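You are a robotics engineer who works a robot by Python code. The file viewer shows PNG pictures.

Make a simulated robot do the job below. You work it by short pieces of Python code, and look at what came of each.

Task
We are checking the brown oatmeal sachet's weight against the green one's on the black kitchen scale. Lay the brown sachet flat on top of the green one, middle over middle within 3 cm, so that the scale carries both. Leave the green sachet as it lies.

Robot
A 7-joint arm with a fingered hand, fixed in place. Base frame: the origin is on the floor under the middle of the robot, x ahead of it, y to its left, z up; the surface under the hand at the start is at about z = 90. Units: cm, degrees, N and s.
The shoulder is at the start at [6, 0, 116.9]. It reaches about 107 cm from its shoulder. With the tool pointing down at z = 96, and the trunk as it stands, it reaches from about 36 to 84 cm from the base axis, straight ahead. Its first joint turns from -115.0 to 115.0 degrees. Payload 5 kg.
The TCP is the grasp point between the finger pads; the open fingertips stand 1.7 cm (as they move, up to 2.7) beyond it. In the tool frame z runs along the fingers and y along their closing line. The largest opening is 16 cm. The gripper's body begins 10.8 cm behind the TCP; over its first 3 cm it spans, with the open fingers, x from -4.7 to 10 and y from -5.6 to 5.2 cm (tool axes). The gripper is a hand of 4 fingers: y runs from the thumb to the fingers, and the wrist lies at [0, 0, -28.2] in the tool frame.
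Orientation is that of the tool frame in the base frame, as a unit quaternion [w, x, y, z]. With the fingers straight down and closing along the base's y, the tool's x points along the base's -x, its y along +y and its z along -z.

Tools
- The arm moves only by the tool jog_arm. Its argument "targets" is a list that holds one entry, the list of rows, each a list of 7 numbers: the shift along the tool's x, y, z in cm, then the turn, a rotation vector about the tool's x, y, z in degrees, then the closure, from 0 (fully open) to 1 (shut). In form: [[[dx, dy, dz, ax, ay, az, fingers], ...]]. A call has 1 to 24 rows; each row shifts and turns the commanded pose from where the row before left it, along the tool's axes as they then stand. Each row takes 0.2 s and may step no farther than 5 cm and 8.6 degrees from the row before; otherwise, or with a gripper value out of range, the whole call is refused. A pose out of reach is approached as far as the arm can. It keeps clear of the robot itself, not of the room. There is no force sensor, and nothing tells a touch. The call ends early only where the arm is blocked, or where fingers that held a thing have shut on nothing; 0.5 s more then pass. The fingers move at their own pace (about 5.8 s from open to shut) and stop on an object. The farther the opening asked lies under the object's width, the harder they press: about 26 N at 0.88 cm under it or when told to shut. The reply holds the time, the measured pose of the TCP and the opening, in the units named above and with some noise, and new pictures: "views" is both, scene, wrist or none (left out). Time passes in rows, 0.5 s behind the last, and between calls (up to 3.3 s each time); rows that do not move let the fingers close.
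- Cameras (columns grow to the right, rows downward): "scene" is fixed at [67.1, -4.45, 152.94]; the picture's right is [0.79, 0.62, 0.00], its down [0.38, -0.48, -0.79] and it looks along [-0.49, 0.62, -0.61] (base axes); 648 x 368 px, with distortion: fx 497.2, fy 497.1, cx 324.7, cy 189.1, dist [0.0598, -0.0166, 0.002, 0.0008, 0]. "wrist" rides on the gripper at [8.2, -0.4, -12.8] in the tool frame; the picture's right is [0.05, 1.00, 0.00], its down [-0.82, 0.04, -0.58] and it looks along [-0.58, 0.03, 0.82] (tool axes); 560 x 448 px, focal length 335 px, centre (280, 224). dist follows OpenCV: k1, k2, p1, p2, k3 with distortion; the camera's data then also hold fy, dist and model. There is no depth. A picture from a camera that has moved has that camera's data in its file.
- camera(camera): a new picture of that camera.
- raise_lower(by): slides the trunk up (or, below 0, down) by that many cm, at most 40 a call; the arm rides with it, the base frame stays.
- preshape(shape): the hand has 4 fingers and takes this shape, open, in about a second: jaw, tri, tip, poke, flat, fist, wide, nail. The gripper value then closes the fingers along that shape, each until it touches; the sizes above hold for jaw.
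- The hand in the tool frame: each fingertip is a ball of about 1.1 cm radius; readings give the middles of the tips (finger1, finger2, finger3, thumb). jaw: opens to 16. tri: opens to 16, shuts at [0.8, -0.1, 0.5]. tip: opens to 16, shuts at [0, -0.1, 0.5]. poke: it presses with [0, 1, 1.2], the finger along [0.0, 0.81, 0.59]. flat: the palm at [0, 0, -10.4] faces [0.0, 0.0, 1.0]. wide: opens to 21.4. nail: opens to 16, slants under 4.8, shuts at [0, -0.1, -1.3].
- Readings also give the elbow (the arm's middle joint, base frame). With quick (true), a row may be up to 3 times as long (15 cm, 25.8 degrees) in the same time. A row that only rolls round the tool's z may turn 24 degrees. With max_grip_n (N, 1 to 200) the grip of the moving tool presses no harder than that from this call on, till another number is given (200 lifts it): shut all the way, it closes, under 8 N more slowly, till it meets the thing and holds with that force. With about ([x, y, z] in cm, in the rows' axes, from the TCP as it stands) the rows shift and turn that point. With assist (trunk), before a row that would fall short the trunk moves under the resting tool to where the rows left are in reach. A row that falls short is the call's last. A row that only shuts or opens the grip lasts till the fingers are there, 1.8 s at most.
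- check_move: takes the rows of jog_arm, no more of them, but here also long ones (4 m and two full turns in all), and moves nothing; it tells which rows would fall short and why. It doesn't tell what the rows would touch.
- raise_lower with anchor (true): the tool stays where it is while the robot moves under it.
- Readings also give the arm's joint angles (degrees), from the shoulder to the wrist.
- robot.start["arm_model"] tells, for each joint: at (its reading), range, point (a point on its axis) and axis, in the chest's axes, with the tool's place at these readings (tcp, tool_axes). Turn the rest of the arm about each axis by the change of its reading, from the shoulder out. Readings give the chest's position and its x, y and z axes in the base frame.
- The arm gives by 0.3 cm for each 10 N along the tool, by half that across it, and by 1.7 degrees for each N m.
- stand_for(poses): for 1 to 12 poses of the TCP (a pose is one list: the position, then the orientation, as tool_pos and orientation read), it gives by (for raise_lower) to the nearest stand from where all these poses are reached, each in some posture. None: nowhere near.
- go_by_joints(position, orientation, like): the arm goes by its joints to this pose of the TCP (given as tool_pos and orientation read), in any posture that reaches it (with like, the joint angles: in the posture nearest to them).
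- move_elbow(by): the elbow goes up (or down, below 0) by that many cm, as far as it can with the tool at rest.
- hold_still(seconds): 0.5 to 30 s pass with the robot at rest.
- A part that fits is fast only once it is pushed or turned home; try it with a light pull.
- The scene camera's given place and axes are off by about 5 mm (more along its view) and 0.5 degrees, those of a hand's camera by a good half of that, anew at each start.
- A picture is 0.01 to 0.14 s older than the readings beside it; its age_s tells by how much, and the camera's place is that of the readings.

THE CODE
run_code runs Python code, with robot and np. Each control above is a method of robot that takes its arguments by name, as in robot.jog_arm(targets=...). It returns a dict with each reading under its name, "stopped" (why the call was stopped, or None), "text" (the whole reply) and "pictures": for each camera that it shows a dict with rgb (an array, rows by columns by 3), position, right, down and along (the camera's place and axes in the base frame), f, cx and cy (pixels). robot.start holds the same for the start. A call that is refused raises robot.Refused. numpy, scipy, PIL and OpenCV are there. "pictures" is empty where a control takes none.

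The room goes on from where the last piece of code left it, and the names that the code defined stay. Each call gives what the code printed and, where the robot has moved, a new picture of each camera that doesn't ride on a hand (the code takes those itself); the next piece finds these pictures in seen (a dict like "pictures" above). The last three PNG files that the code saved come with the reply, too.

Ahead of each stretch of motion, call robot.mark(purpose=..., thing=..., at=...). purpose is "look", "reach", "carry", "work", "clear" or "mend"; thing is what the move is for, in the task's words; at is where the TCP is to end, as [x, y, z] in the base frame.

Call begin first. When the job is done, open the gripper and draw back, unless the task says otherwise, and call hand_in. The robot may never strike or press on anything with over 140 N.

Request:
begin()

```text
The code runs in /workdir/runs/start0.
time_s: 0.0
tool_pos: [15.38, 59.01, 110.71]
orientation: [-0.001, 0.0, 1.0, 0.0]
gripper_width: 16.03
shape: jaw
fingertips: [[3.03, 8.94, 0.7], [-0.01, 9.0, 0.72], [-3.06, 8.98, 0.64], [-0.08, -9.2, 0.38]]
joint angles: [-71.8, 28.3, 12.8, 83.0, -30.0, 82.2, -28.2]
elbow: [12.14, 20.91, 148.94]
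trunk travel left (down, up): [-77.8, 21.2]
chest position: [0.05, 0.01, 116.88]
chest axes: [[1.0, 0.0004, 0.0], [-0.0004, 1.0, -0.0003], [0.0, 0.0003, 1.0]]
at 0 s; pictures: scene
```

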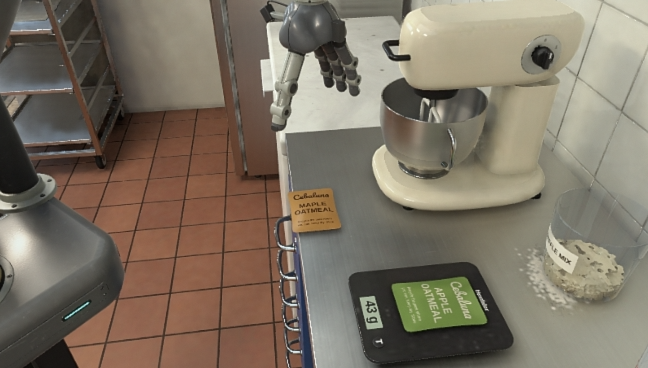

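```python
from PIL import Image
import cv2
print(robot.start.keys())
print(robot.start['text'])
print(robot.start['arm_model'])
s=robot.camera(camera='scene'); w=robot.camera(camera='wrist')
S0=s['pictures']['scene']; W0=w['pictures']['wrist']
print({k:v for k,v in S0.items() if k!='rgb'}); print({k:v for k,v in W0.items() if k!='rgb'})
Image.fromarray(S0['rgb']).resize((1944,1104),Image.BICUBIC).save('s.png')
Image.fromarray(W0['rgb']).resize((1120,896),Image.BICUBIC).save('w.png')
```

```text
dict_keys(['stopped', 'text', 'time_s', 'tool_pos', 'orientation', 'gripper_width', 'shape', 'fingertips', 'joint angles', 'elbow', 'trunk travel left (down, up)', 'chest position', 'chest axes', 'pictures', 'arm_model'])
time_s: 0.0
tool_pos: [15.38, 59.01, 110.71]
orientation: [-0.001, 0.0, 1.0, 0.0]
gripper_width: 16.03
shape: jaw
fingertips: [[3.03, 8.94, 0.7], [-0.01, 9.0, 0.72], [-3.06, 8.98, 0.64], [-0.08, -9.2, 0.38]]
joint angles: [-71.8, 28.3, 12.8, 83.0, -30.0, 82.2, -28.2]
elbow: [12.14, 20.91, 148.94]
trunk travel left (down, up): [-77.8, 21.2]
chest position: [0.05, 0.01, 116.88]
chest axes: [[1.0, 0.0004, 0.0], [-0.0004, 1.0, -0.0003], [0.0, 0.0003, 1.0]]
{'at': [-71.84, 28.31, 12.79, 82.96, -30.01, 82.24, -28.21], 'range': [[-112.0, 112.0], [-18.0, 155.0], [-147.0, 147.0], [2.0, 147.0], [-164.0, 164.0], [-164.0, 164.0], [-172.0, 172.0]], 'point': [[6.0, -0.03, -9.99], [6.0, -0.03, 0.01], [7.71, 5.2, 10.23], [11.94, 20.89, 32.24], [13.44, 33.98, 31.51], [15.44, 58.93, 22.13], [15.44, 58.93, 15.13]], 'axis': [[0.0, 0.0003, -1.0], [-0.9502, 0.3117, 0.0001], [0.1478, 0.4504, 0.8805], [-0.9874, 0.1188, 0.105], [0.0749, 0.9334, -0.3509], [-0.7634, 0.4093, -0.4998], [-0.0003, 0.0005, -1.0]], 'slides': [False, False, False, False, False, False, False], 'tcp': [15.43, 58.94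, -6.05], 'tool_axes': [[-1.0, -0.0004, 0.0003], [-0.0004, 1.0, 0.0005], [-0.0003, 0.0005, -1.0]]}
{'position': array([ 67.1 ,  -4.45, 152.94]), 'right': array([0.7856, 0.6187, 0.    ]), 'down': array([ 0.3788, -0.4809, -0.7907]), 'along': array([-0.4892,  0.6212, -0.6122]), 'f': 497.2, 'cx': 324.7, 'cy': 189.1, 'fy': 497.1, 'dist': array([ 0.0598, -0.0166,  0.002 ,  0.0008,  0.    ]), 'model': 'radial', 'age_s': 0.043}
{'position': array([  7.09,  58.5 , 123.55]), 'right': array([-5.320e-02,  9.986e-01,  3.000e-04]), 'down': array([0.8161, 0.0433, 0.5762]), 'along': array([ 0.5754,  0.0309, -0.8172]), 'f': 334.6, 'cx': 280.0, 'cy': 224.0, 'age_s': 0.019}
at 0 s; pictures: s.png, w.png
```

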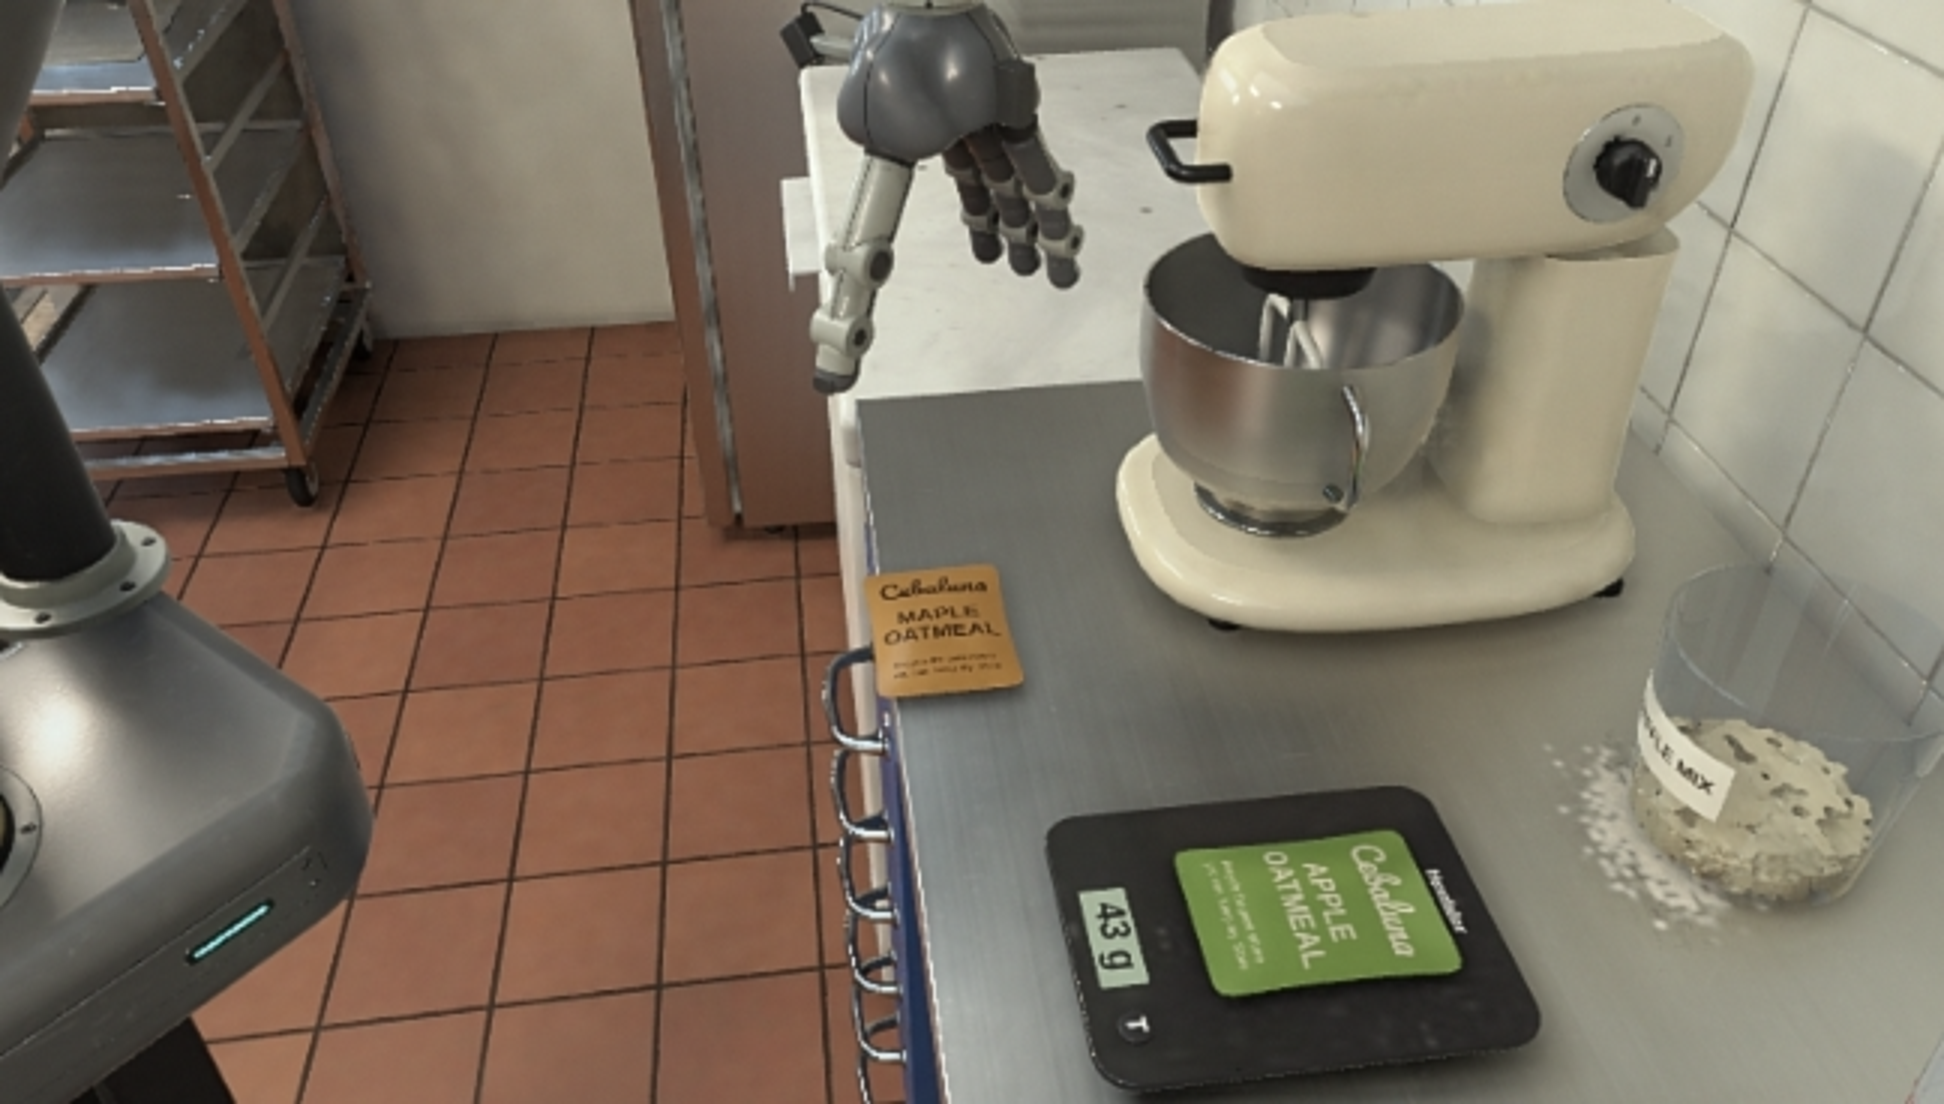

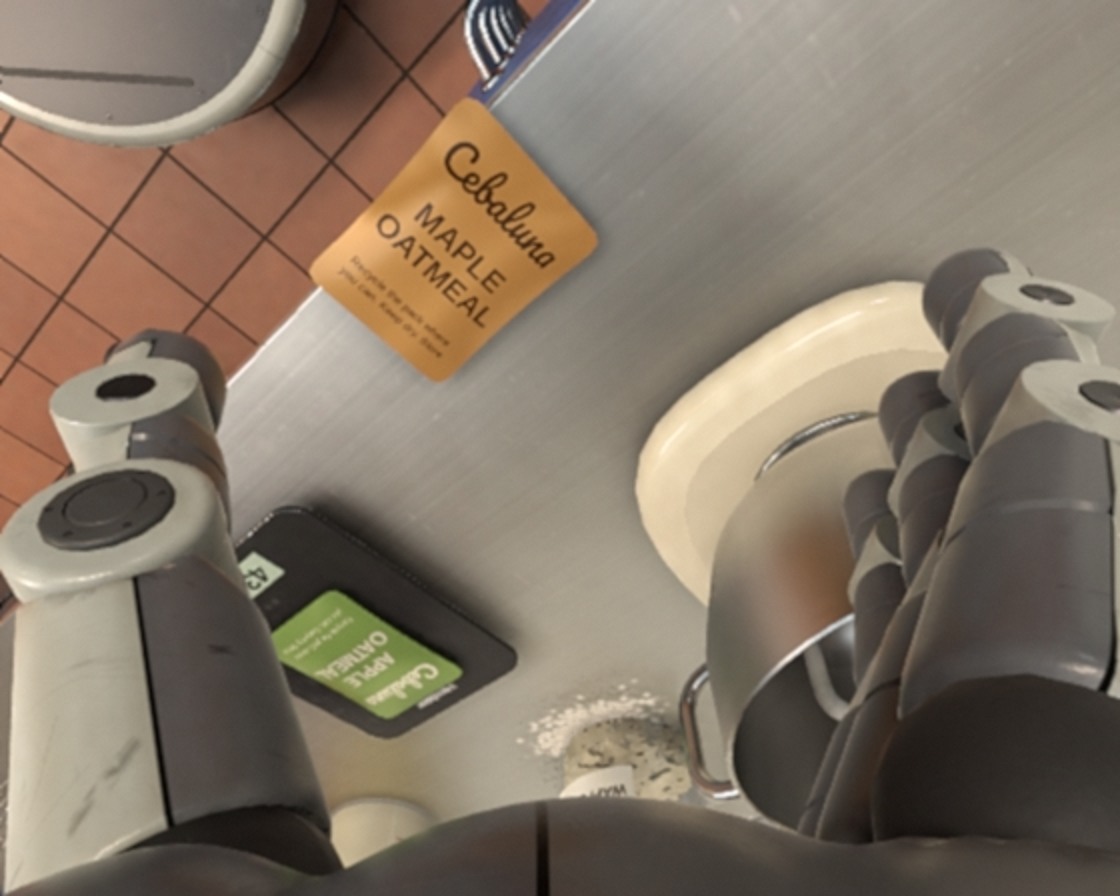

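```python
def crop(P,box,k,name):
    im=Image.fromarray(P['rgb']).crop(box); im=im.resize((im.width*k,im.height*k),Image.BICUBIC); im.save(name)
crop(S0,(270,175,360,250),12,'a.png')
crop(W0,(140,30,320,210),6,'b.png')
crop(S0,(335,250,525,368),7,'c.png')
def ray(P,uv):
    if 'dist' in P:
        K=np.array([[P['f'],0,P['cx']],[0,P['fy'],P['cy']],[0,0,1.]])
        x,y=cv2.undistortPoints(np.array([[uv]],float),K,np.array(P['dist']))[0,0]
    else:
        x=(uv[0]-P['cx'])/P['f']; y=(uv[1]-P['cy'])/P['f']
    d=P['along']+x*P['right']+y*P['down']
    return np.array(P['position']),d/np.linalg.norm(d)
def onz(P,uv,z):
    o,d=ray(P,uv); return o+d*(z-o[2])/d[2]
def tri(*a):
    A=np.zeros((3,3));b=np.zeros(3);rs=[ray(P,uv) for P,uv in a]
    for o,d in rs:
        M=np.eye(3)-np.outer(d,d);A+=M;b+=M@o
    p=np.linalg.solve(A,b)
    return p,[np.linalg.norm(np.cross(p-o,d)) for o,d in rs]
def proj(P,p):
    v=np.array(p)-P['position'];x=v@P['right']/(v@P['along']);y=v@P['down']/(v@P['along'])
    if 'dist' in P:
        k1,k2,p1,p2,k3=P['dist'];r=x*x+y*y;f=1+k1*r+k2*r*r
        x,y=x*f+2*p1*x*y+p2*(r+2*x*x),y*f+p1*(r+2*y*y)+2*p2*x*y
    return np.array([P['cx']+P['f']*x,P['cy']+P.get('fy',P['f'])*y])
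np.set_printoptions(precision=2,suppress=True)
```

```text
at 0 s; pictures: a.png, b.png, c.png
```

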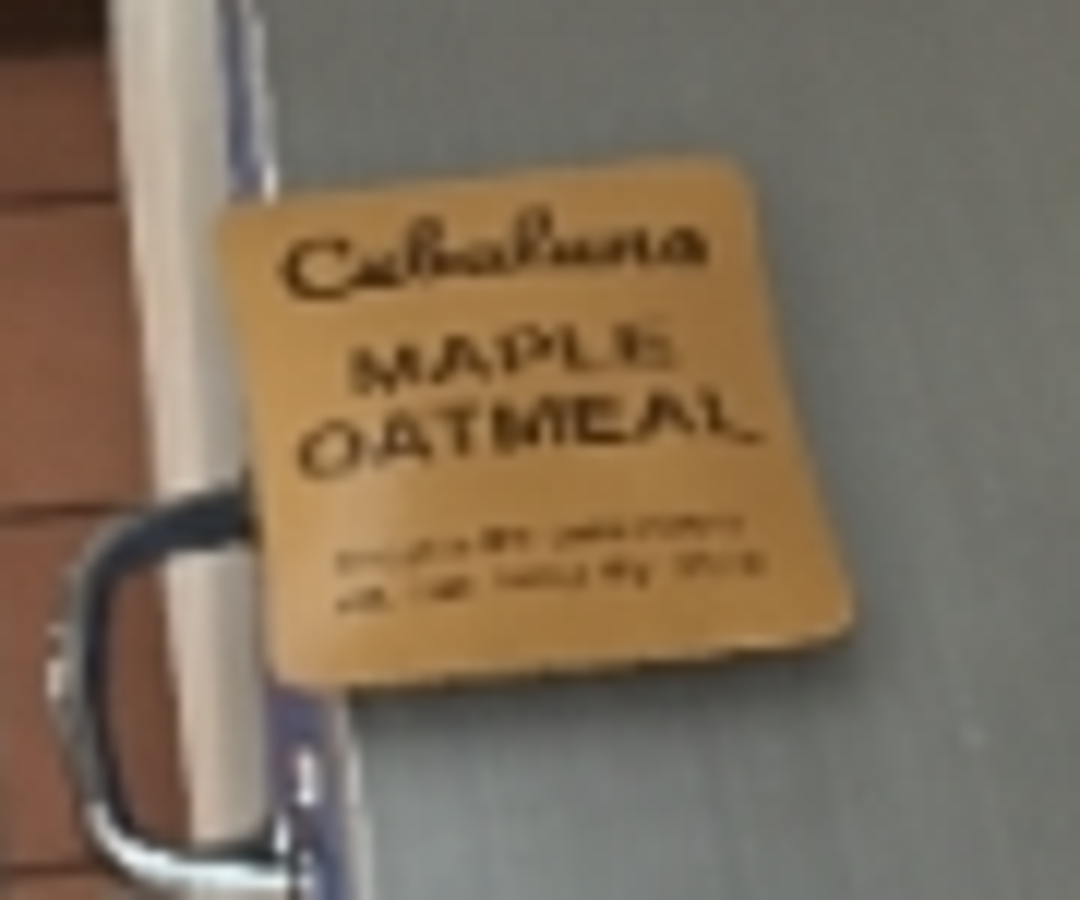

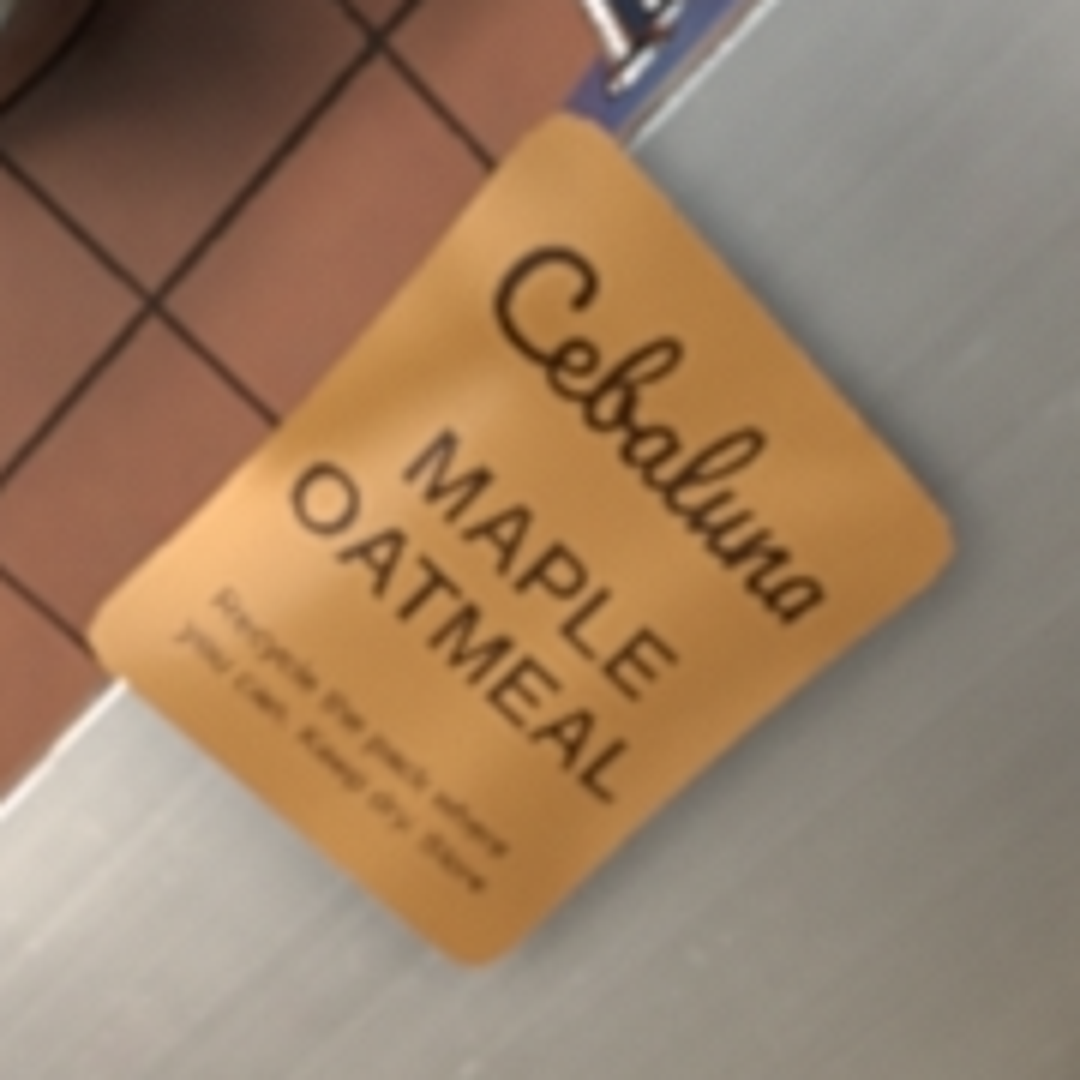

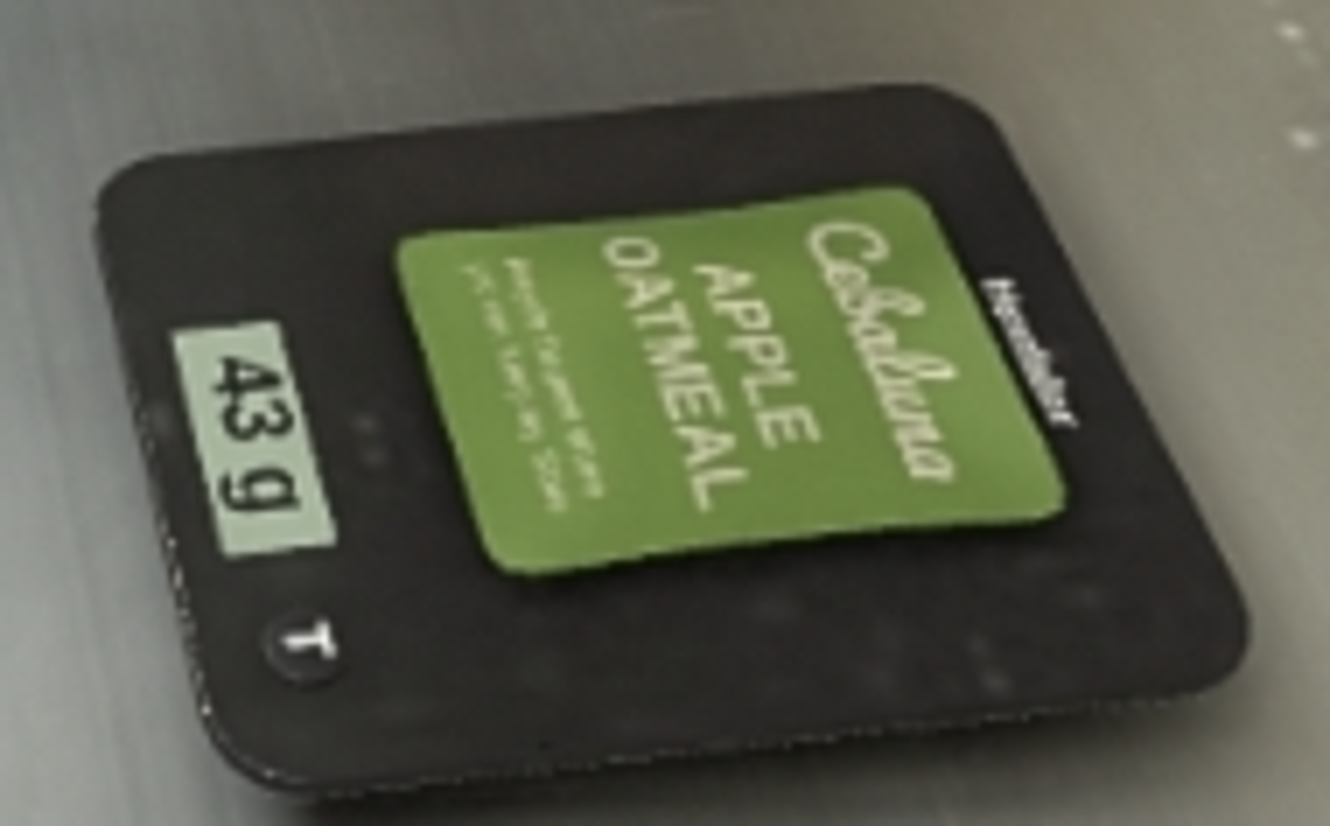

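```python
fa=lambda x,y:(270+x/12-.5,175+y/12-.5)
fb=lambda x,y:(140+x/6-.5,30+y/6-.5)
fc=lambda x,y:(335+x/7-.5,250+y/7-.5)
pairs={'TL':((212,208),(567,90)),'TR':((745,150),(972,540)),'BR':((862,635),(478,985)),'BL':((277,695),(72,635)),'O':((330,450),(325,497)),'P':((520,357),(550,565)),'M':((385,368),(440,475)),'Lend':((765,438),(612,800)),'a':((692,248),(800,598))}
B={}
for k,(a,b) in pairs.items():
    B[k],e=tri((S0,fa(*a)),(W0,fb(*b))); print(k,B[k],np.array(e))
print([np.linalg.norm(B[a]-B[b]) for a,b in [('TL','TR'),('TR','BR'),('BR','BL'),('BL','TL')]])
# counter edge: planes
def plane(P,a,b):
    o,d1=ray(P,a);_,d2=ray(P,b);n=np.cross(d1,d2);n/=np.linalg.norm(n);return n,n@o
for z in (89,90,91):
    print(z,[onz(S0,p,z) for p in [fa(275,180),fa(360,740),(948/3-.5,1100/3-.5),(860/3-.5,402/3-.5)]],[onz(W0,p,z) for p in [fb(780,0),fb(635,150),fb(125,690),fb(0,820)]])
crop(W0,(105,240,275,380),7,'b.png')
```

```text
TL [11.25 54.41 89.7 ] [0.28 0.28]
TR [17.59 61.07 90.01] [0.23 0.23]
BR [26.64 52.36 89.97] [0.24 0.24]
BL [20.19 45.71 89.77] [0.17 0.17]
O [17.38 50.36 90.19] [0.24 0.24]
P [18.31 54.05 90.25] [0.22 0.22]
M [16.88 52.32 90.38] [0.23 0.23]
Lend [22.62 55.03 90.11] [0.19 0.19]
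a [18.68 58.23 90.15] [0.24 0.24]
[np.float64(9.20939238173644), np.float64(12.554776132090982), np.float64(9.270014272853313), np.float64(12.481417135556114)]
89 [array([10.77, 56.13, 89.  ]), array([21.2 , 46.22, 89.  ]), array([40.56, 27.12, 89.  ]), array([-5.22, 72.1 , 89.  ])] [array([10.17, 57.73, 89.  ]), array([12.31, 55.56, 89.  ]), array([21.59, 46.32, 89.  ]), array([24.3 , 43.58, 89.  ])]
90 [array([11.65, 55.18, 90.  ]), array([21.92, 45.43, 90.  ]), array([40.97, 26.63, 90.  ]), array([-4.09, 70.9 , 90.  ])] [array([10.08, 57.75, 90.  ]), array([12.16, 55.64, 90.  ]), array([21.17, 46.67, 90.  ]), array([23.8 , 44.01, 90.  ])]
91 [array([12.53, 54.24, 91.  ]), array([22.63, 44.63, 91.  ]), array([41.39, 26.13, 91.  ]), array([-2.96, 69.7 , 91.  ])] [array([ 9.99, 57.78, 91.  ]), array([12.01, 55.73, 91.  ]), array([20.75, 47.02, 91.  ]), array([23.3 , 44.45, 91.  ])]
at 0 s; pictures: b.png
```

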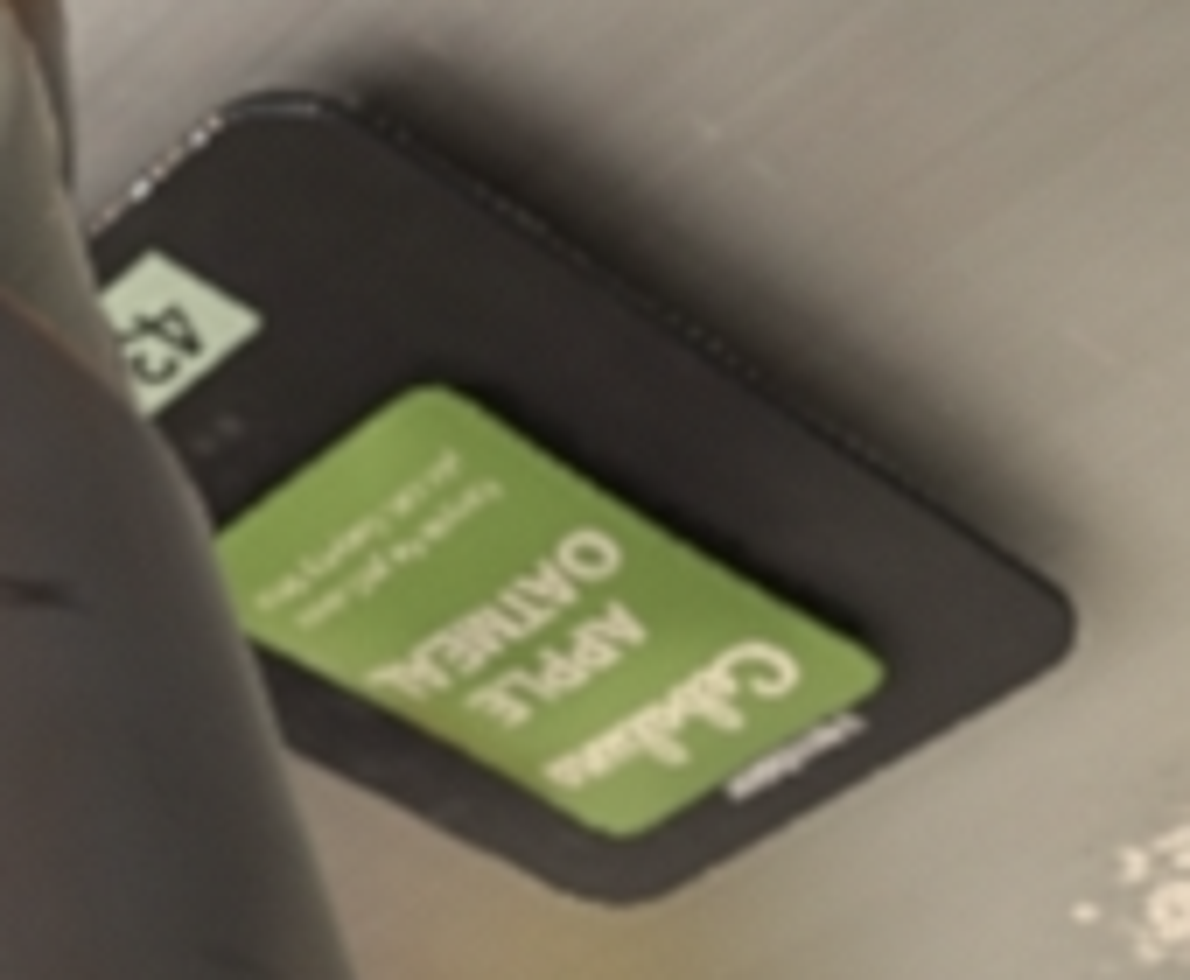

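```python
fd=lambda x,y:(105+x/7-.5,240+y/7-.5)
gp={'BL':((388,237),(428,372)),'TL':((918,180),(902,672)),'TR':((1078,518),(622,848)),'O':((630,252),(590,557)),'d1':((170,331),(153,250)),'d2':((276,321),(265,321)),'P':((757,367),(558,668)),'H':((998,288),(855,722))}
G={}
for k,(a,b) in gp.items():
    G[k],e=tri((S0,fc(*a)),(W0,fd(*b))); print(k,G[k],np.array(e))
G['BR']=onz(S0,fc(500,582),G['TR'][2]);print(G['BR'])
print([np.linalg.norm(G[a]-G[b]) for a,b in [('TL','TR'),('TR','BR'),('BR','BL'),('BL','TL')]], (G['BL']+G['TR'])/2)
from scipy.spatial.transform import Rotation as Ro
def q2R(q): return Ro.from_quat([q[1],q[2],q[3],q[0]]).as_matrix()
def R2q(R): q=Ro.from_matrix(R).as_quat(); return [float(q[3]),float(q[0]),float(q[1]),float(q[2])]
R=q2R(robot.start['orientation']);p=np.array(robot.start['tool_pos'])
im=np.array(Image.fromarray(S0['rgb']).crop((250,0,390,150)).resize((980,1050),Image.BICUBIC))
for t in robot.start['fingertips']:
    P=p+R@t;u=proj(S0,P);rad=1.1*497/((P-S0['position'])@S0['along'])
    cv2.circle(im,(int((u[0]+.5-250)*7),int((u[1]+.5)*7)),int(rad*7),(255,0,0),1)
Image.fromarray(im).save('a.png')
im=np.array(Image.fromarray(W0['rgb']).resize((1120,896),Image.BICUBIC))
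for t in robot.start['fingertips']:
    P=p+R@t;u=proj(W0,P);rad=1.1*335/((P-W0['position'])@W0['along'])
    cv2.circle(im,(int((u[0]+.5)*2),int((u[1]+.5)*2)),int(rad*2),(255,0,0),1)
Image.fromarray(im).save('b.png')
```

```text
BL [41.76 44.74 91.68] [0.02 0.02]
TL [50.49 53.75 91.82] [0.02 0.02]
TR [57.29 47.06 91.87] [0.01 0.01]
O [46.5  47.46 92.15] [0.07 0.07]
d1 [39.21 39.77 91.18] [0.06 0.06]
d2 [40.95 41.53 91.2 ] [0.11 0.11]
P [50.27 46.36 92.08] [0.08 0.08]
H [53.18 52.52 91.18] [0.02 0.02]
[48.64 38.06 91.87]
[np.float64(9.532407068007478), np.float64(12.47886551042229), np.float64(9.598474298152137), np.float64(12.54550331782293)] [49.52 45.9  91.78]
at 0 s; pictures: a.png, b.png
```

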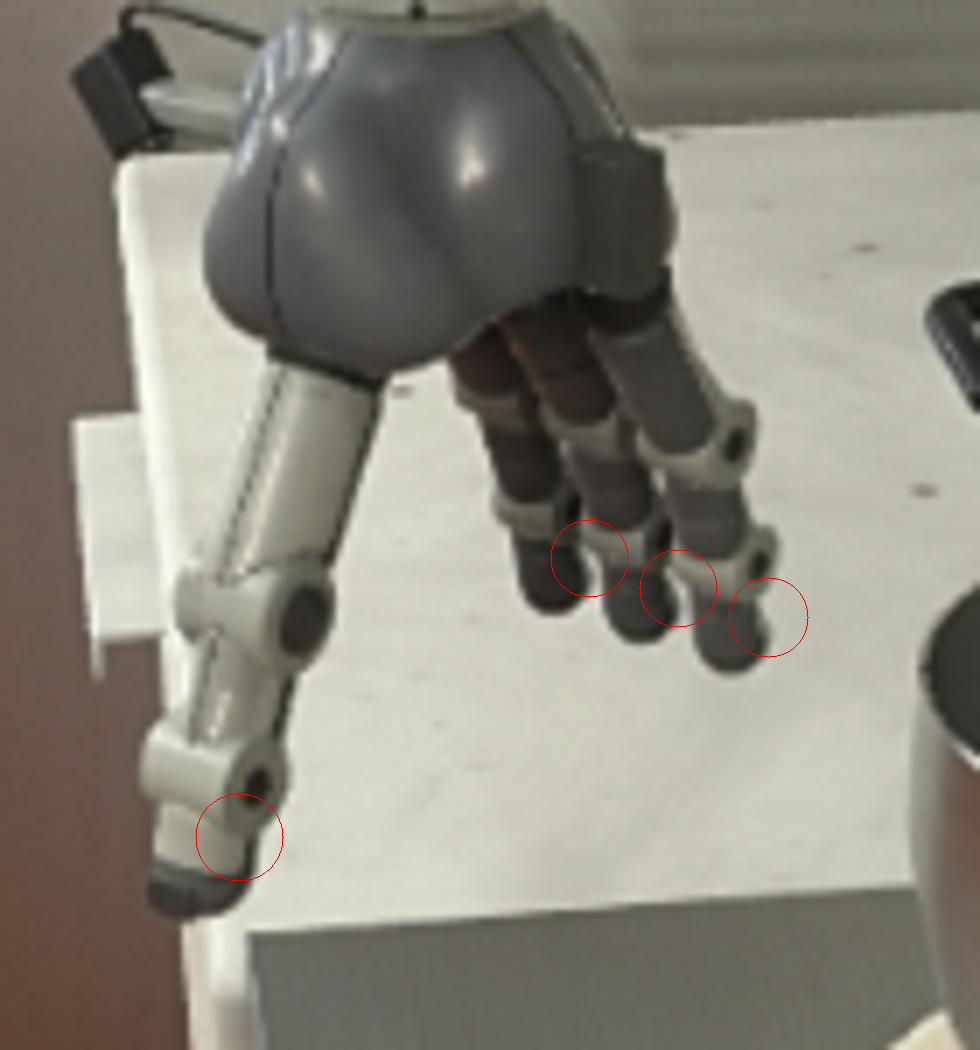

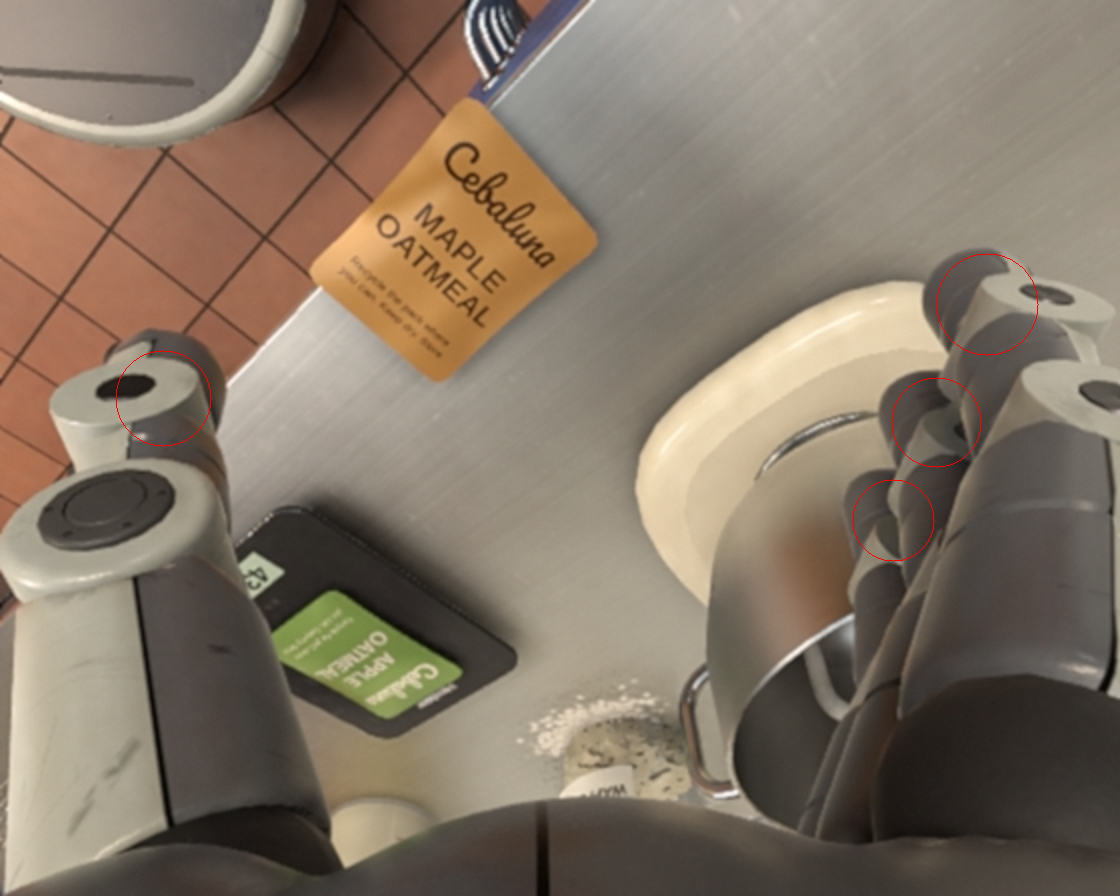

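```python
from scipy.optimize import least_squares
R0=q2R(robot.start['orientation']);p0=np.array(robot.start['tool_pos'])
tips0=[p0+R0@t for t in robot.start['fingertips']]
tipS=[(250+x/7-.5,y/7-.5) for x,y in [(551,577),(640,604),(731,635),(197,868)]]
tipW=[(x/2-.5,y/2-.5) for x,y in [(975,299),(924,415),(885,511),(168,386)]]
def adj(P,x):
    Q=dict(P);M=np.c_[P['right'],P['down'],P['along']]
    Q['position']=P['position']+M@x[:3]
    M=M@Ro.from_rotvec(np.radians(x[3:6])).as_matrix()
    Q['right'],Q['down'],Q['along']=M.T;return Q
obs={}
for k,(a,b) in pairs.items(): obs['b'+k]=[('S',fa(*a)),('W0',fb(*b))]
for k,(a,b) in gp.items(): obs['g'+k]=[('S',fc(*a)),('W0',fd(*b))]
cams={'S':S0,'W0':W0}
def camset(x): return {k:adj(P,x[:6] if k[0]=='S' else x[6:]) for k,P in cams.items()}
known=[('S',P,u,1.0) for P,u in zip(tips0,tipS)]+[('W0',P,u,3.0) for P,u in zip(tips0,tipW)]
def res(x):
    C=camset(x);r=list(x/np.array([.5,.5,.8,.5,.5,.5,.3,.3,.3,.3,.3,.3]))
    for k,o in obs.items():
        P,_=tri(*[(C[c],u) for c,u in o])
        for c,u in o: r+=list((proj(C[c],P)-u)/0.7)
    for c,P,u,s in known: r+=list((proj(C[c],P)-u)/s)
    return np.array(r)
sol=least_squares(res,np.zeros(12),diff_step=None);X=sol.x;print(X,sol.cost)
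C=camset(X);PT={k:tri(*[(C[c],u) for c,u in o])[0] for k,o in obs.items()}
for k in PT: print(k,PT[k])
n1,c1=plane(C['S'],(948/3-.5,1100/3-.5),fa(275,180))
E=[]
for uv in [fb(780,0),fb(635,150),fb(125,690),fb(0,820)]:
    o,d=ray(C['W0'],uv);E.append(o+d*(c1-n1@o)/(n1@d));print('edge',E[-1])
v=E[-1]-E[0];v[2]=0;v/=np.linalg.norm(v);u=np.array([-v[1],v[0],0]);print(u,v)
uvz=lambda p:np.array([p@u,p@v,p[2]])
for k in PT: print(k,uvz(PT[k]))
print('edge',uvz(E[1]),'tcp',uvz(p0))
for nm,px,z in [('mixer front',(1120,490),93),('mixer near',(1300,630),91),('tub base L',(1632,830),90),('tub base near',(1770,905),90),('tub base R',(1865,850),90)]:
    print(nm,uvz(onz(C['S'],(px[0]/3,px[1]/3),z)))
for z in (110,115,120,125): print('handle',uvz(onz(C['S'],(1150/3,140/3),z)),'bowl',uvz(onz(C['S'],(1142/3,290/3),z-5)))
```

```text
[ 0.44 -0.36 -0.11  0.08  0.16  0.78  0.07  0.2  -0.21 -0.19  0.19  0.01] 7.24383353969559
bTL [11.54 54.82 90.34]
bTR [17.9  61.47 90.43]
bBR [26.9  52.72 90.38]
bBL [20.39 46.13 90.32]
bO [17.62 50.77 90.74]
bP [18.57 54.44 90.75]
bM [17.13 52.72 90.93]
bLend [22.89 55.41 90.53]
ba [18.96 58.61 90.59]
gBL [42.02 45.03 92.02]
gTL [50.89 53.99 92.07]
gTR [57.63 47.26 92.14]
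gO [46.81 47.71 92.45]
gd1 [39.4  40.09 91.56]
gd2 [41.17 41.82 91.56]
gP [50.58 46.59 92.38]
gH [53.57 52.74 91.42]
edge [14.38 57.08 45.33]
edge [17.03 53.32 59.7 ]
edge [38.39 32.81 50.02]
edge [39.03 31.38 60.29]
[0.72 0.69 0.  ] [ 0.69 -0.72  0.  ]
bTL [ 46.27 -31.57  90.34]
bTR [ 55.47 -31.96  90.43]
bBR [ 55.91 -19.43  90.38]
bBL [ 46.65 -19.18  90.32]
bO [ 47.86 -24.44  90.74]
bP [ 51.09 -26.42  90.75]
bM [ 48.86 -26.19  90.93]
bLend [ 54.87 -24.14  90.53]
ba [ 54.26 -29.17  90.59]
gBL [61.49 -3.4  92.02]
gTL [74.1  -3.73 92.07]
gTR [74.3   5.8  92.14]
gO [66.81 -2.02 92.45]
gd1 [56.19 -1.65 91.56]
gd2 [58.66 -1.68 91.56]
gP [68.75  1.39 92.38]
gH [75.17 -0.98 91.42]
edge [ 49.2  -26.69  59.7 ] tcp [ 51.95 -31.94 110.71]
mixer front [ 64.9 -35.8  93. ]
mixer near [ 74.08 -21.64  91.  ]
tub base L [87.84 -3.89 90.  ]
tub base near [92.52  1.84 90.  ]
tub base R [99.52 -1.25 90.  ]
handle [ 70.16 -56.7  110.  ] bowl [ 67.09 -42.63 105.  ]
handle [ 67.35 -44.42 115.  ] bowl [ 64.89 -33.08 110.  ]
handle [ 64.54 -32.15 120.  ] bowl [ 62.68 -23.54 115.  ]
handle [ 61.72 -19.88 125.  ] bowl [ 60.48 -13.99 120.  ]
at 0 s; pictures: none, as the robot has not moved
```

```python
E=[onz(C['W0'],uv,89.85) for uv in [fb(780,0),fb(635,150),fb(125,690),fb(0,820)]]
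v=E[-1]-E[0];v[2]=0;v/=np.linalg.norm(v);u=np.array([-v[1],v[0],0]);print(u,v,[uvz(e) for e in E])
for k in ['bTL','bTR','bBR','bBL','gBL','gTL','gTR']: print(k,uvz(PT[k]))
bc=np.mean([PT[k] for k in ['bTL','bTR','bBR','bBL']],0)
L=PT['bBR']+PT['bBL']-PT['bTR']-PT['bTL'];yawb=np.degrees(np.arctan2(L[1],L[0]));print(bc,yawb)
Rdown=np.diag([-1.,1,-1])
def Ryaw(a): return Ro.from_euler('z',a,degrees=True).as_matrix()@Rdown
cmd={'p':p0.copy(),'R':R0.copy(),'g':0.}
def rows_for(poses):
    p,R=cmd['p'],cmd['R'];rows=[]
    for P,Q,g in poses:
        rows.append([*map(float,R.T@(P-p)),*map(float,np.degrees(Ro.from_matrix(R.T@Q).as_rotvec())),float(g)]);p,R=P,Q
    return rows
def line(P,Q,g,n,ease=True,frm=None):
    p,R,g0=frm or (cmd['p'],cmd['R'],cmd['g']);rv=Ro.from_matrix(R.T@Q).as_rotvec();out=[]
    for i in range(1,n+1):
        t=i/n;s=(0.5*t+0.5*(3*t*t-2*t**3)) if ease else t
        out.append((p+(np.array(P)-p)*s,R@Ro.from_rotvec(rv*s).as_matrix(),g))
    return out
def go(poses,**k):
    r=robot.jog_arm(targets=[rows_for(poses)],**k)
    cmd['p'],cmd['R'],cmd['g']=poses[-1]
    print(r['text']);print('stopped',r['stopped'],'cmd',cmd['p'],'err',np.array(r['tool_pos'])-cmd['p'])
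    return r
pre=line([bc[0],bc[1],96.0],Ryaw(yawb),0.27,9)
print(robot.check_move(targets=[rows_for(pre+[(np.array([bc[0],bc[1],91.4]),Ryaw(yawb),.27),(np.array([bc[0],bc[1],97]),Ryaw(yawb),.27),(np.array([49.8,46.1,97]),Ryaw(yawb+90),.27),(np.array([49.8,46.1,93.5]),Ryaw(yawb+90),.27)])])['text'])
```

```text
[0.71 0.71 0.  ] [ 0.71 -0.71  0.  ] [array([ 48.25, -33.66,  89.85]), array([ 48.23, -30.65,  89.85]), array([ 48.27, -17.77,  89.85]), array([ 48.25, -13.98,  89.85])]
bTL [ 46.95 -30.56  90.34]
bTR [ 56.15 -30.75  90.43]
bBR [ 56.32 -18.21  90.38]
bBL [ 47.05 -18.16  90.32]
gBL [61.55 -2.07 92.02]
gTL [74.16 -2.12 92.07]
gTR [74.16  7.41 92.14]
[19.18 53.79 90.36] -44.32428593989338
every row is in reach
fingertips at the last pose, as now bent (base frame): [[41.4, 50.2, 92.9], [43.5, 52.4, 92.9], [45.6, 54.5, 92.9], [56.5, 39.6, 93.2]]
at 0 s; pictures: scene
```

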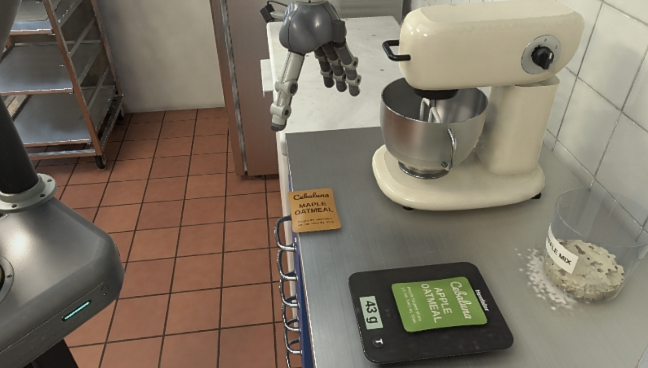

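```python
robot.mark(purpose='reach',thing='brown oatmeal sachet',at=[float(bc[0]),float(bc[1]),91.6])
r=go(line([bc[0],bc[1],95.0],Ryaw(yawb),0.29,9),views='both')
W1=robot.camera(camera='wrist')['pictures']['wrist'];r1=r
Image.fromarray(W1['rgb']).resize((1400,1120),Image.BICUBIC).save('w.png')
S1=r['pictures']['scene'];crop(S1,(240,100,400,260),7,'a.png')
```

```text
time_s: 2.3
tool_pos: [19.38, 53.74, 95.06]
orientation: [0.0, 0.379, 0.926, 0.0]
gripper_width: 11.28
shape: jaw
fingertips: [[3.01, 6.7, 0.77], [-0.05, 6.77, 0.67], [-3.02, 6.71, 0.71], [-0.02, -6.85, 0.4]]
joint angles: [-73.0, 32.6, 3.9, 101.0, -17.5, 54.3, 18.6]
elbow: [12.79, 23.18, 147.38]
joints allow a turn about the tool's z of: [180.0, -220.0]
trunk travel left (down, up): [-77.8, 21.2]
chest position: [0.04, 0.0, 116.88]
chest axes: [[1.0, 0.0, 0.0001], [0.0, 1.0, -0.0002], [-0.0001, 0.0002, 1.0]]
stopped None cmd [19.18 53.79 95.  ] err [ 0.2  -0.05  0.06]
at 2 s; pictures: scene, w.png, a.png
```

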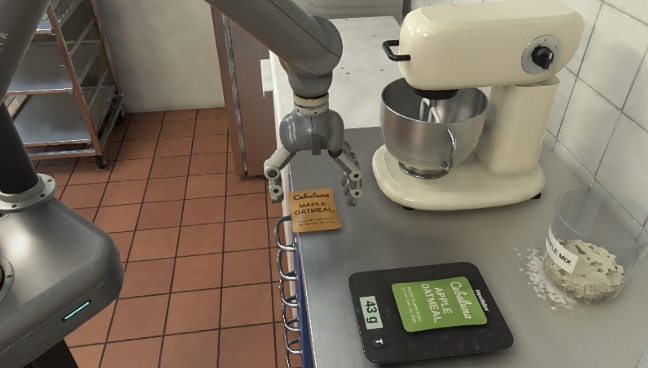

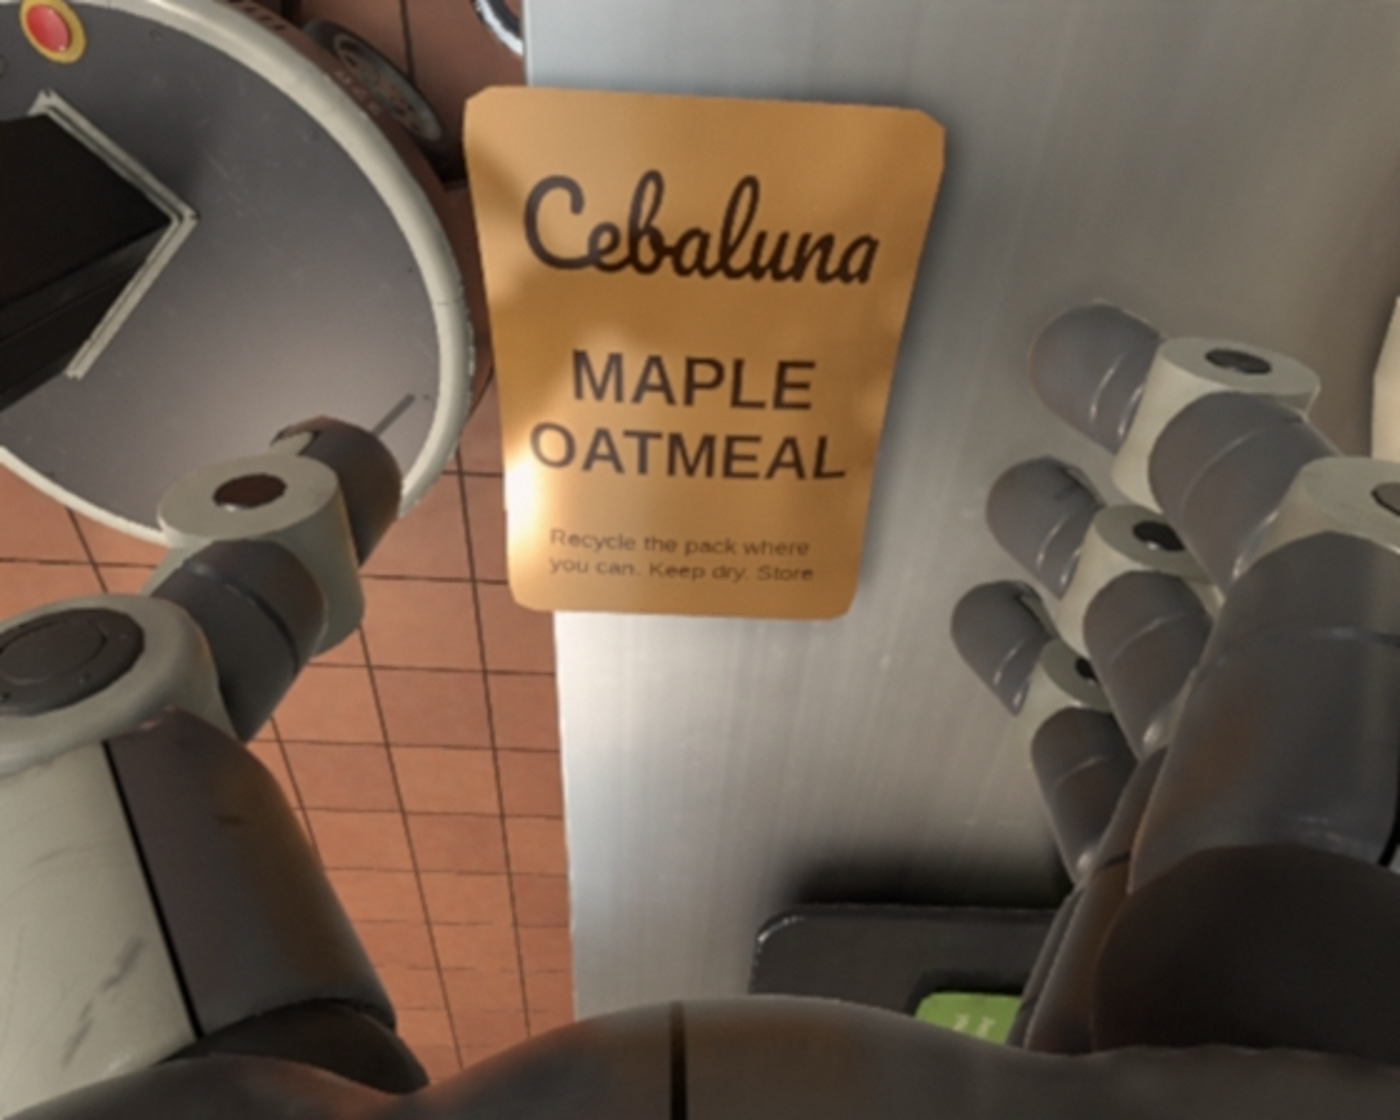

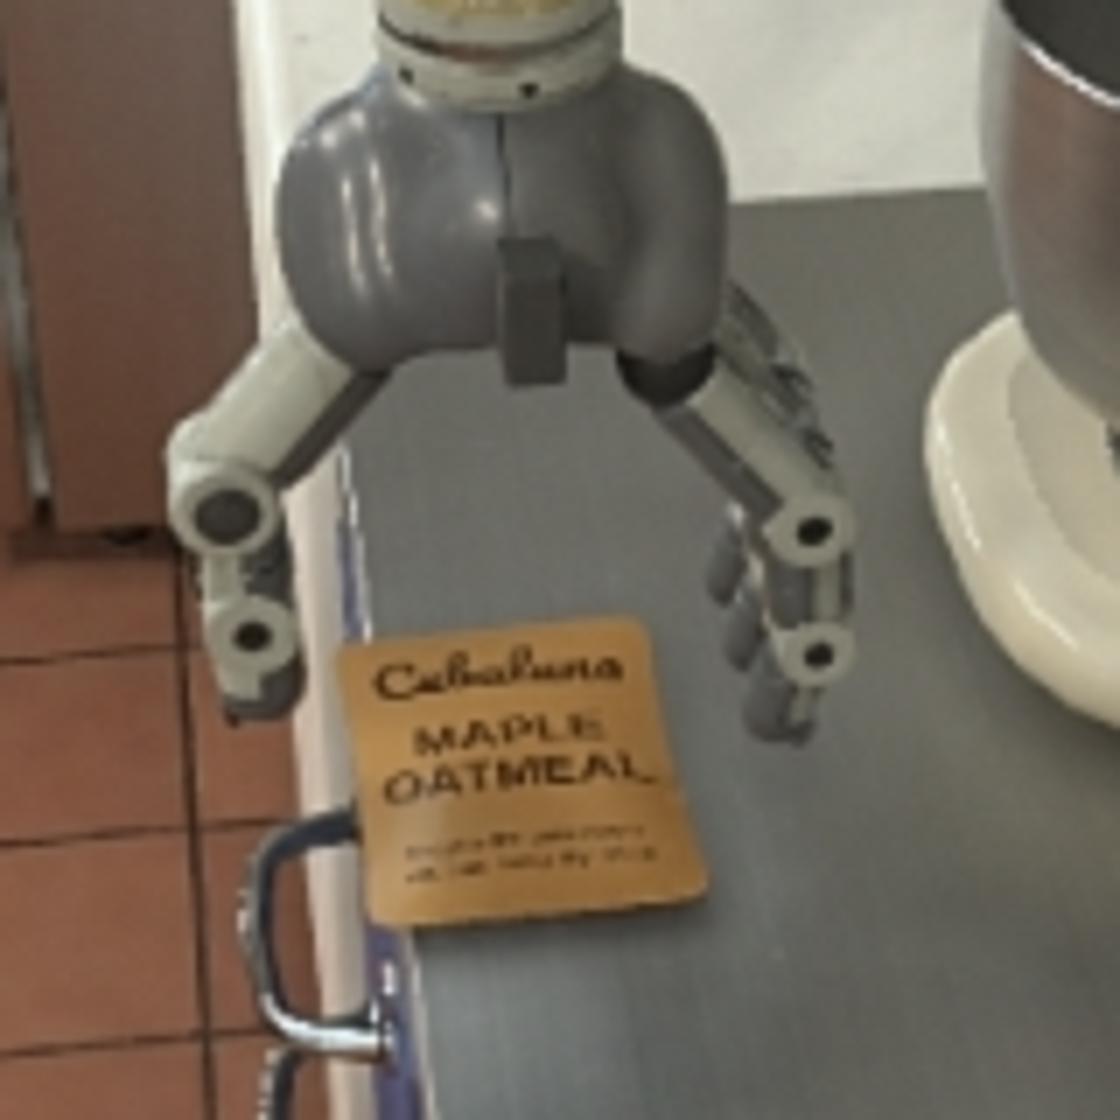

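```python
fe=lambda x,y:(x/2.5-.5,y/2.5-.5)
cams['W1']=W1
for k,uv in {'TL':(458,84),'TR':(951,110),'BR':(850,621),'BL':(512,608),'O':(550,444),'P':(704,381),'M':(598,376),'Lend':(845,476),'a':(860,257)}.items(): obs['b'+k].append(('W1',fe(*uv)))
obs['spot']=[('S',fa(972,738)),('W0',fb(724,942)),('W1',fe(886,661))]
R1=q2R(r1['orientation']);p1=np.array(r1['tool_pos']);tips1=[p1+R1@t for t in r1['fingertips']]
known+= [('W1',P,fe(*uv),3.) for P,uv in zip(tips1,[(1097,366),(1042,512),(1001,629),(335,485)])]
sol=least_squares(res,X);X=sol.x;print(X,sol.cost)
C=camset(X);PT={k:tri(*[(C[c],uu) for c,uu in o])[0] for k,o in obs.items()}
for k in PT: print(k,PT[k],uvz(PT[k]),R1.T@(PT[k]-p1))
print(W1['position'],p1+R1@[8.2,-.4,-12.8],r['pictures']['wrist']['position'])
print([uvz(onz(C['W1'],fe(*a),89.9)) for a in [(524,10),(555,620),(575,1000)]])
print([R1.T@(onz(C['W1'],fe(*a),90.4)-p1) for a in [(480,250),(497,400),(506,500),(920,250),(888,400),(872,500)]])
```

```text
[ 0.4  -1.07  0.84 -0.28  0.19  0.42  0.61  0.1  -0.17 -0.85 -1.32 -1.  ] 1885.9582256404756
bTL [11.84 54.51 90.69] [ 46.95 -30.13  90.69] [ 5.92 -4.74  4.37]
bTR [18.1  61.05 90.84] [ 55.99 -30.32  90.84] [6.04 4.31 4.22]
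bBR [27.01 52.45 90.84] [ 56.2  -17.93  90.84] [-6.34  4.43  4.22]
bBL [20.66 45.86 90.85] [ 47.05 -17.77  90.85] [-6.44 -4.72  4.21]
bO [17.88 50.5  91.16] [ 48.37 -23.02  91.16] [-1.2  -3.36  3.9 ]
bP [18.87 54.16 91.19] [ 51.67 -24.9   91.19] [ 0.65 -0.06  3.87]
bM [17.38 52.5  91.28] [ 49.43 -24.78  91.28] [ 0.56 -2.29  3.78]
bLend [23.06 55.09 90.99] [ 55.28 -22.59  90.99] [-1.68  3.54  4.07]
ba [19.15 58.27 90.99] [ 54.77 -27.61  90.99] [3.34 3.06 4.07]
gBL [42.1  44.66 93.05] [61.35 -1.74 93.05] [-22.57   9.45   2.01]
gTL [50.73 53.56 93.06] [73.74 -1.93 93.06] [-22.48  21.85   2.  ]
gTR [57.4  46.87 93.38] [73.72  7.52 93.38] [-31.93  21.76   1.68]
gO [46.78 47.33 93.5 ] [66.55 -0.32 93.5 ] [-24.03  14.64   1.56]
gd1 [39.58 39.73 92.67] [56.08 -0.05 92.67] [-24.23   4.18   2.39]
gd2 [41.3  41.46 92.66] [58.52 -0.05 92.66] [-24.24   6.62   2.4 ]
gP [50.5  46.22 93.51] [68.39  3.09 93.51] [-27.46  16.45   1.55]
gH [53.38 52.31 92.5 ] [74.73  0.83 92.5 ] [-25.25  22.81   2.56]
spot [28.12 54.31 89.26] [ 58.3  -18.46  89.26] [-5.83  6.53  5.8 ]
[ 13.16  59.16 107.84] [ 13.25  59.2  107.86] [ 13.16  59.16 107.84]
[array([ 48.14, -31.41,  89.9 ]), array([ 48.06, -16.84,  89.9 ]), array([47.97,  5.09, 89.9 ])]
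[array([ 3.  , -4.66,  4.66]), array([-0.37, -4.62,  4.66]), array([-3.09, -4.64,  4.66]), array([3.54, 4.37, 4.66]), array([0.2 , 4.33, 4.66]), array([-2.48,  4.43,  4.66])]
at 2 s; pictures: none, as the robot has not moved
```

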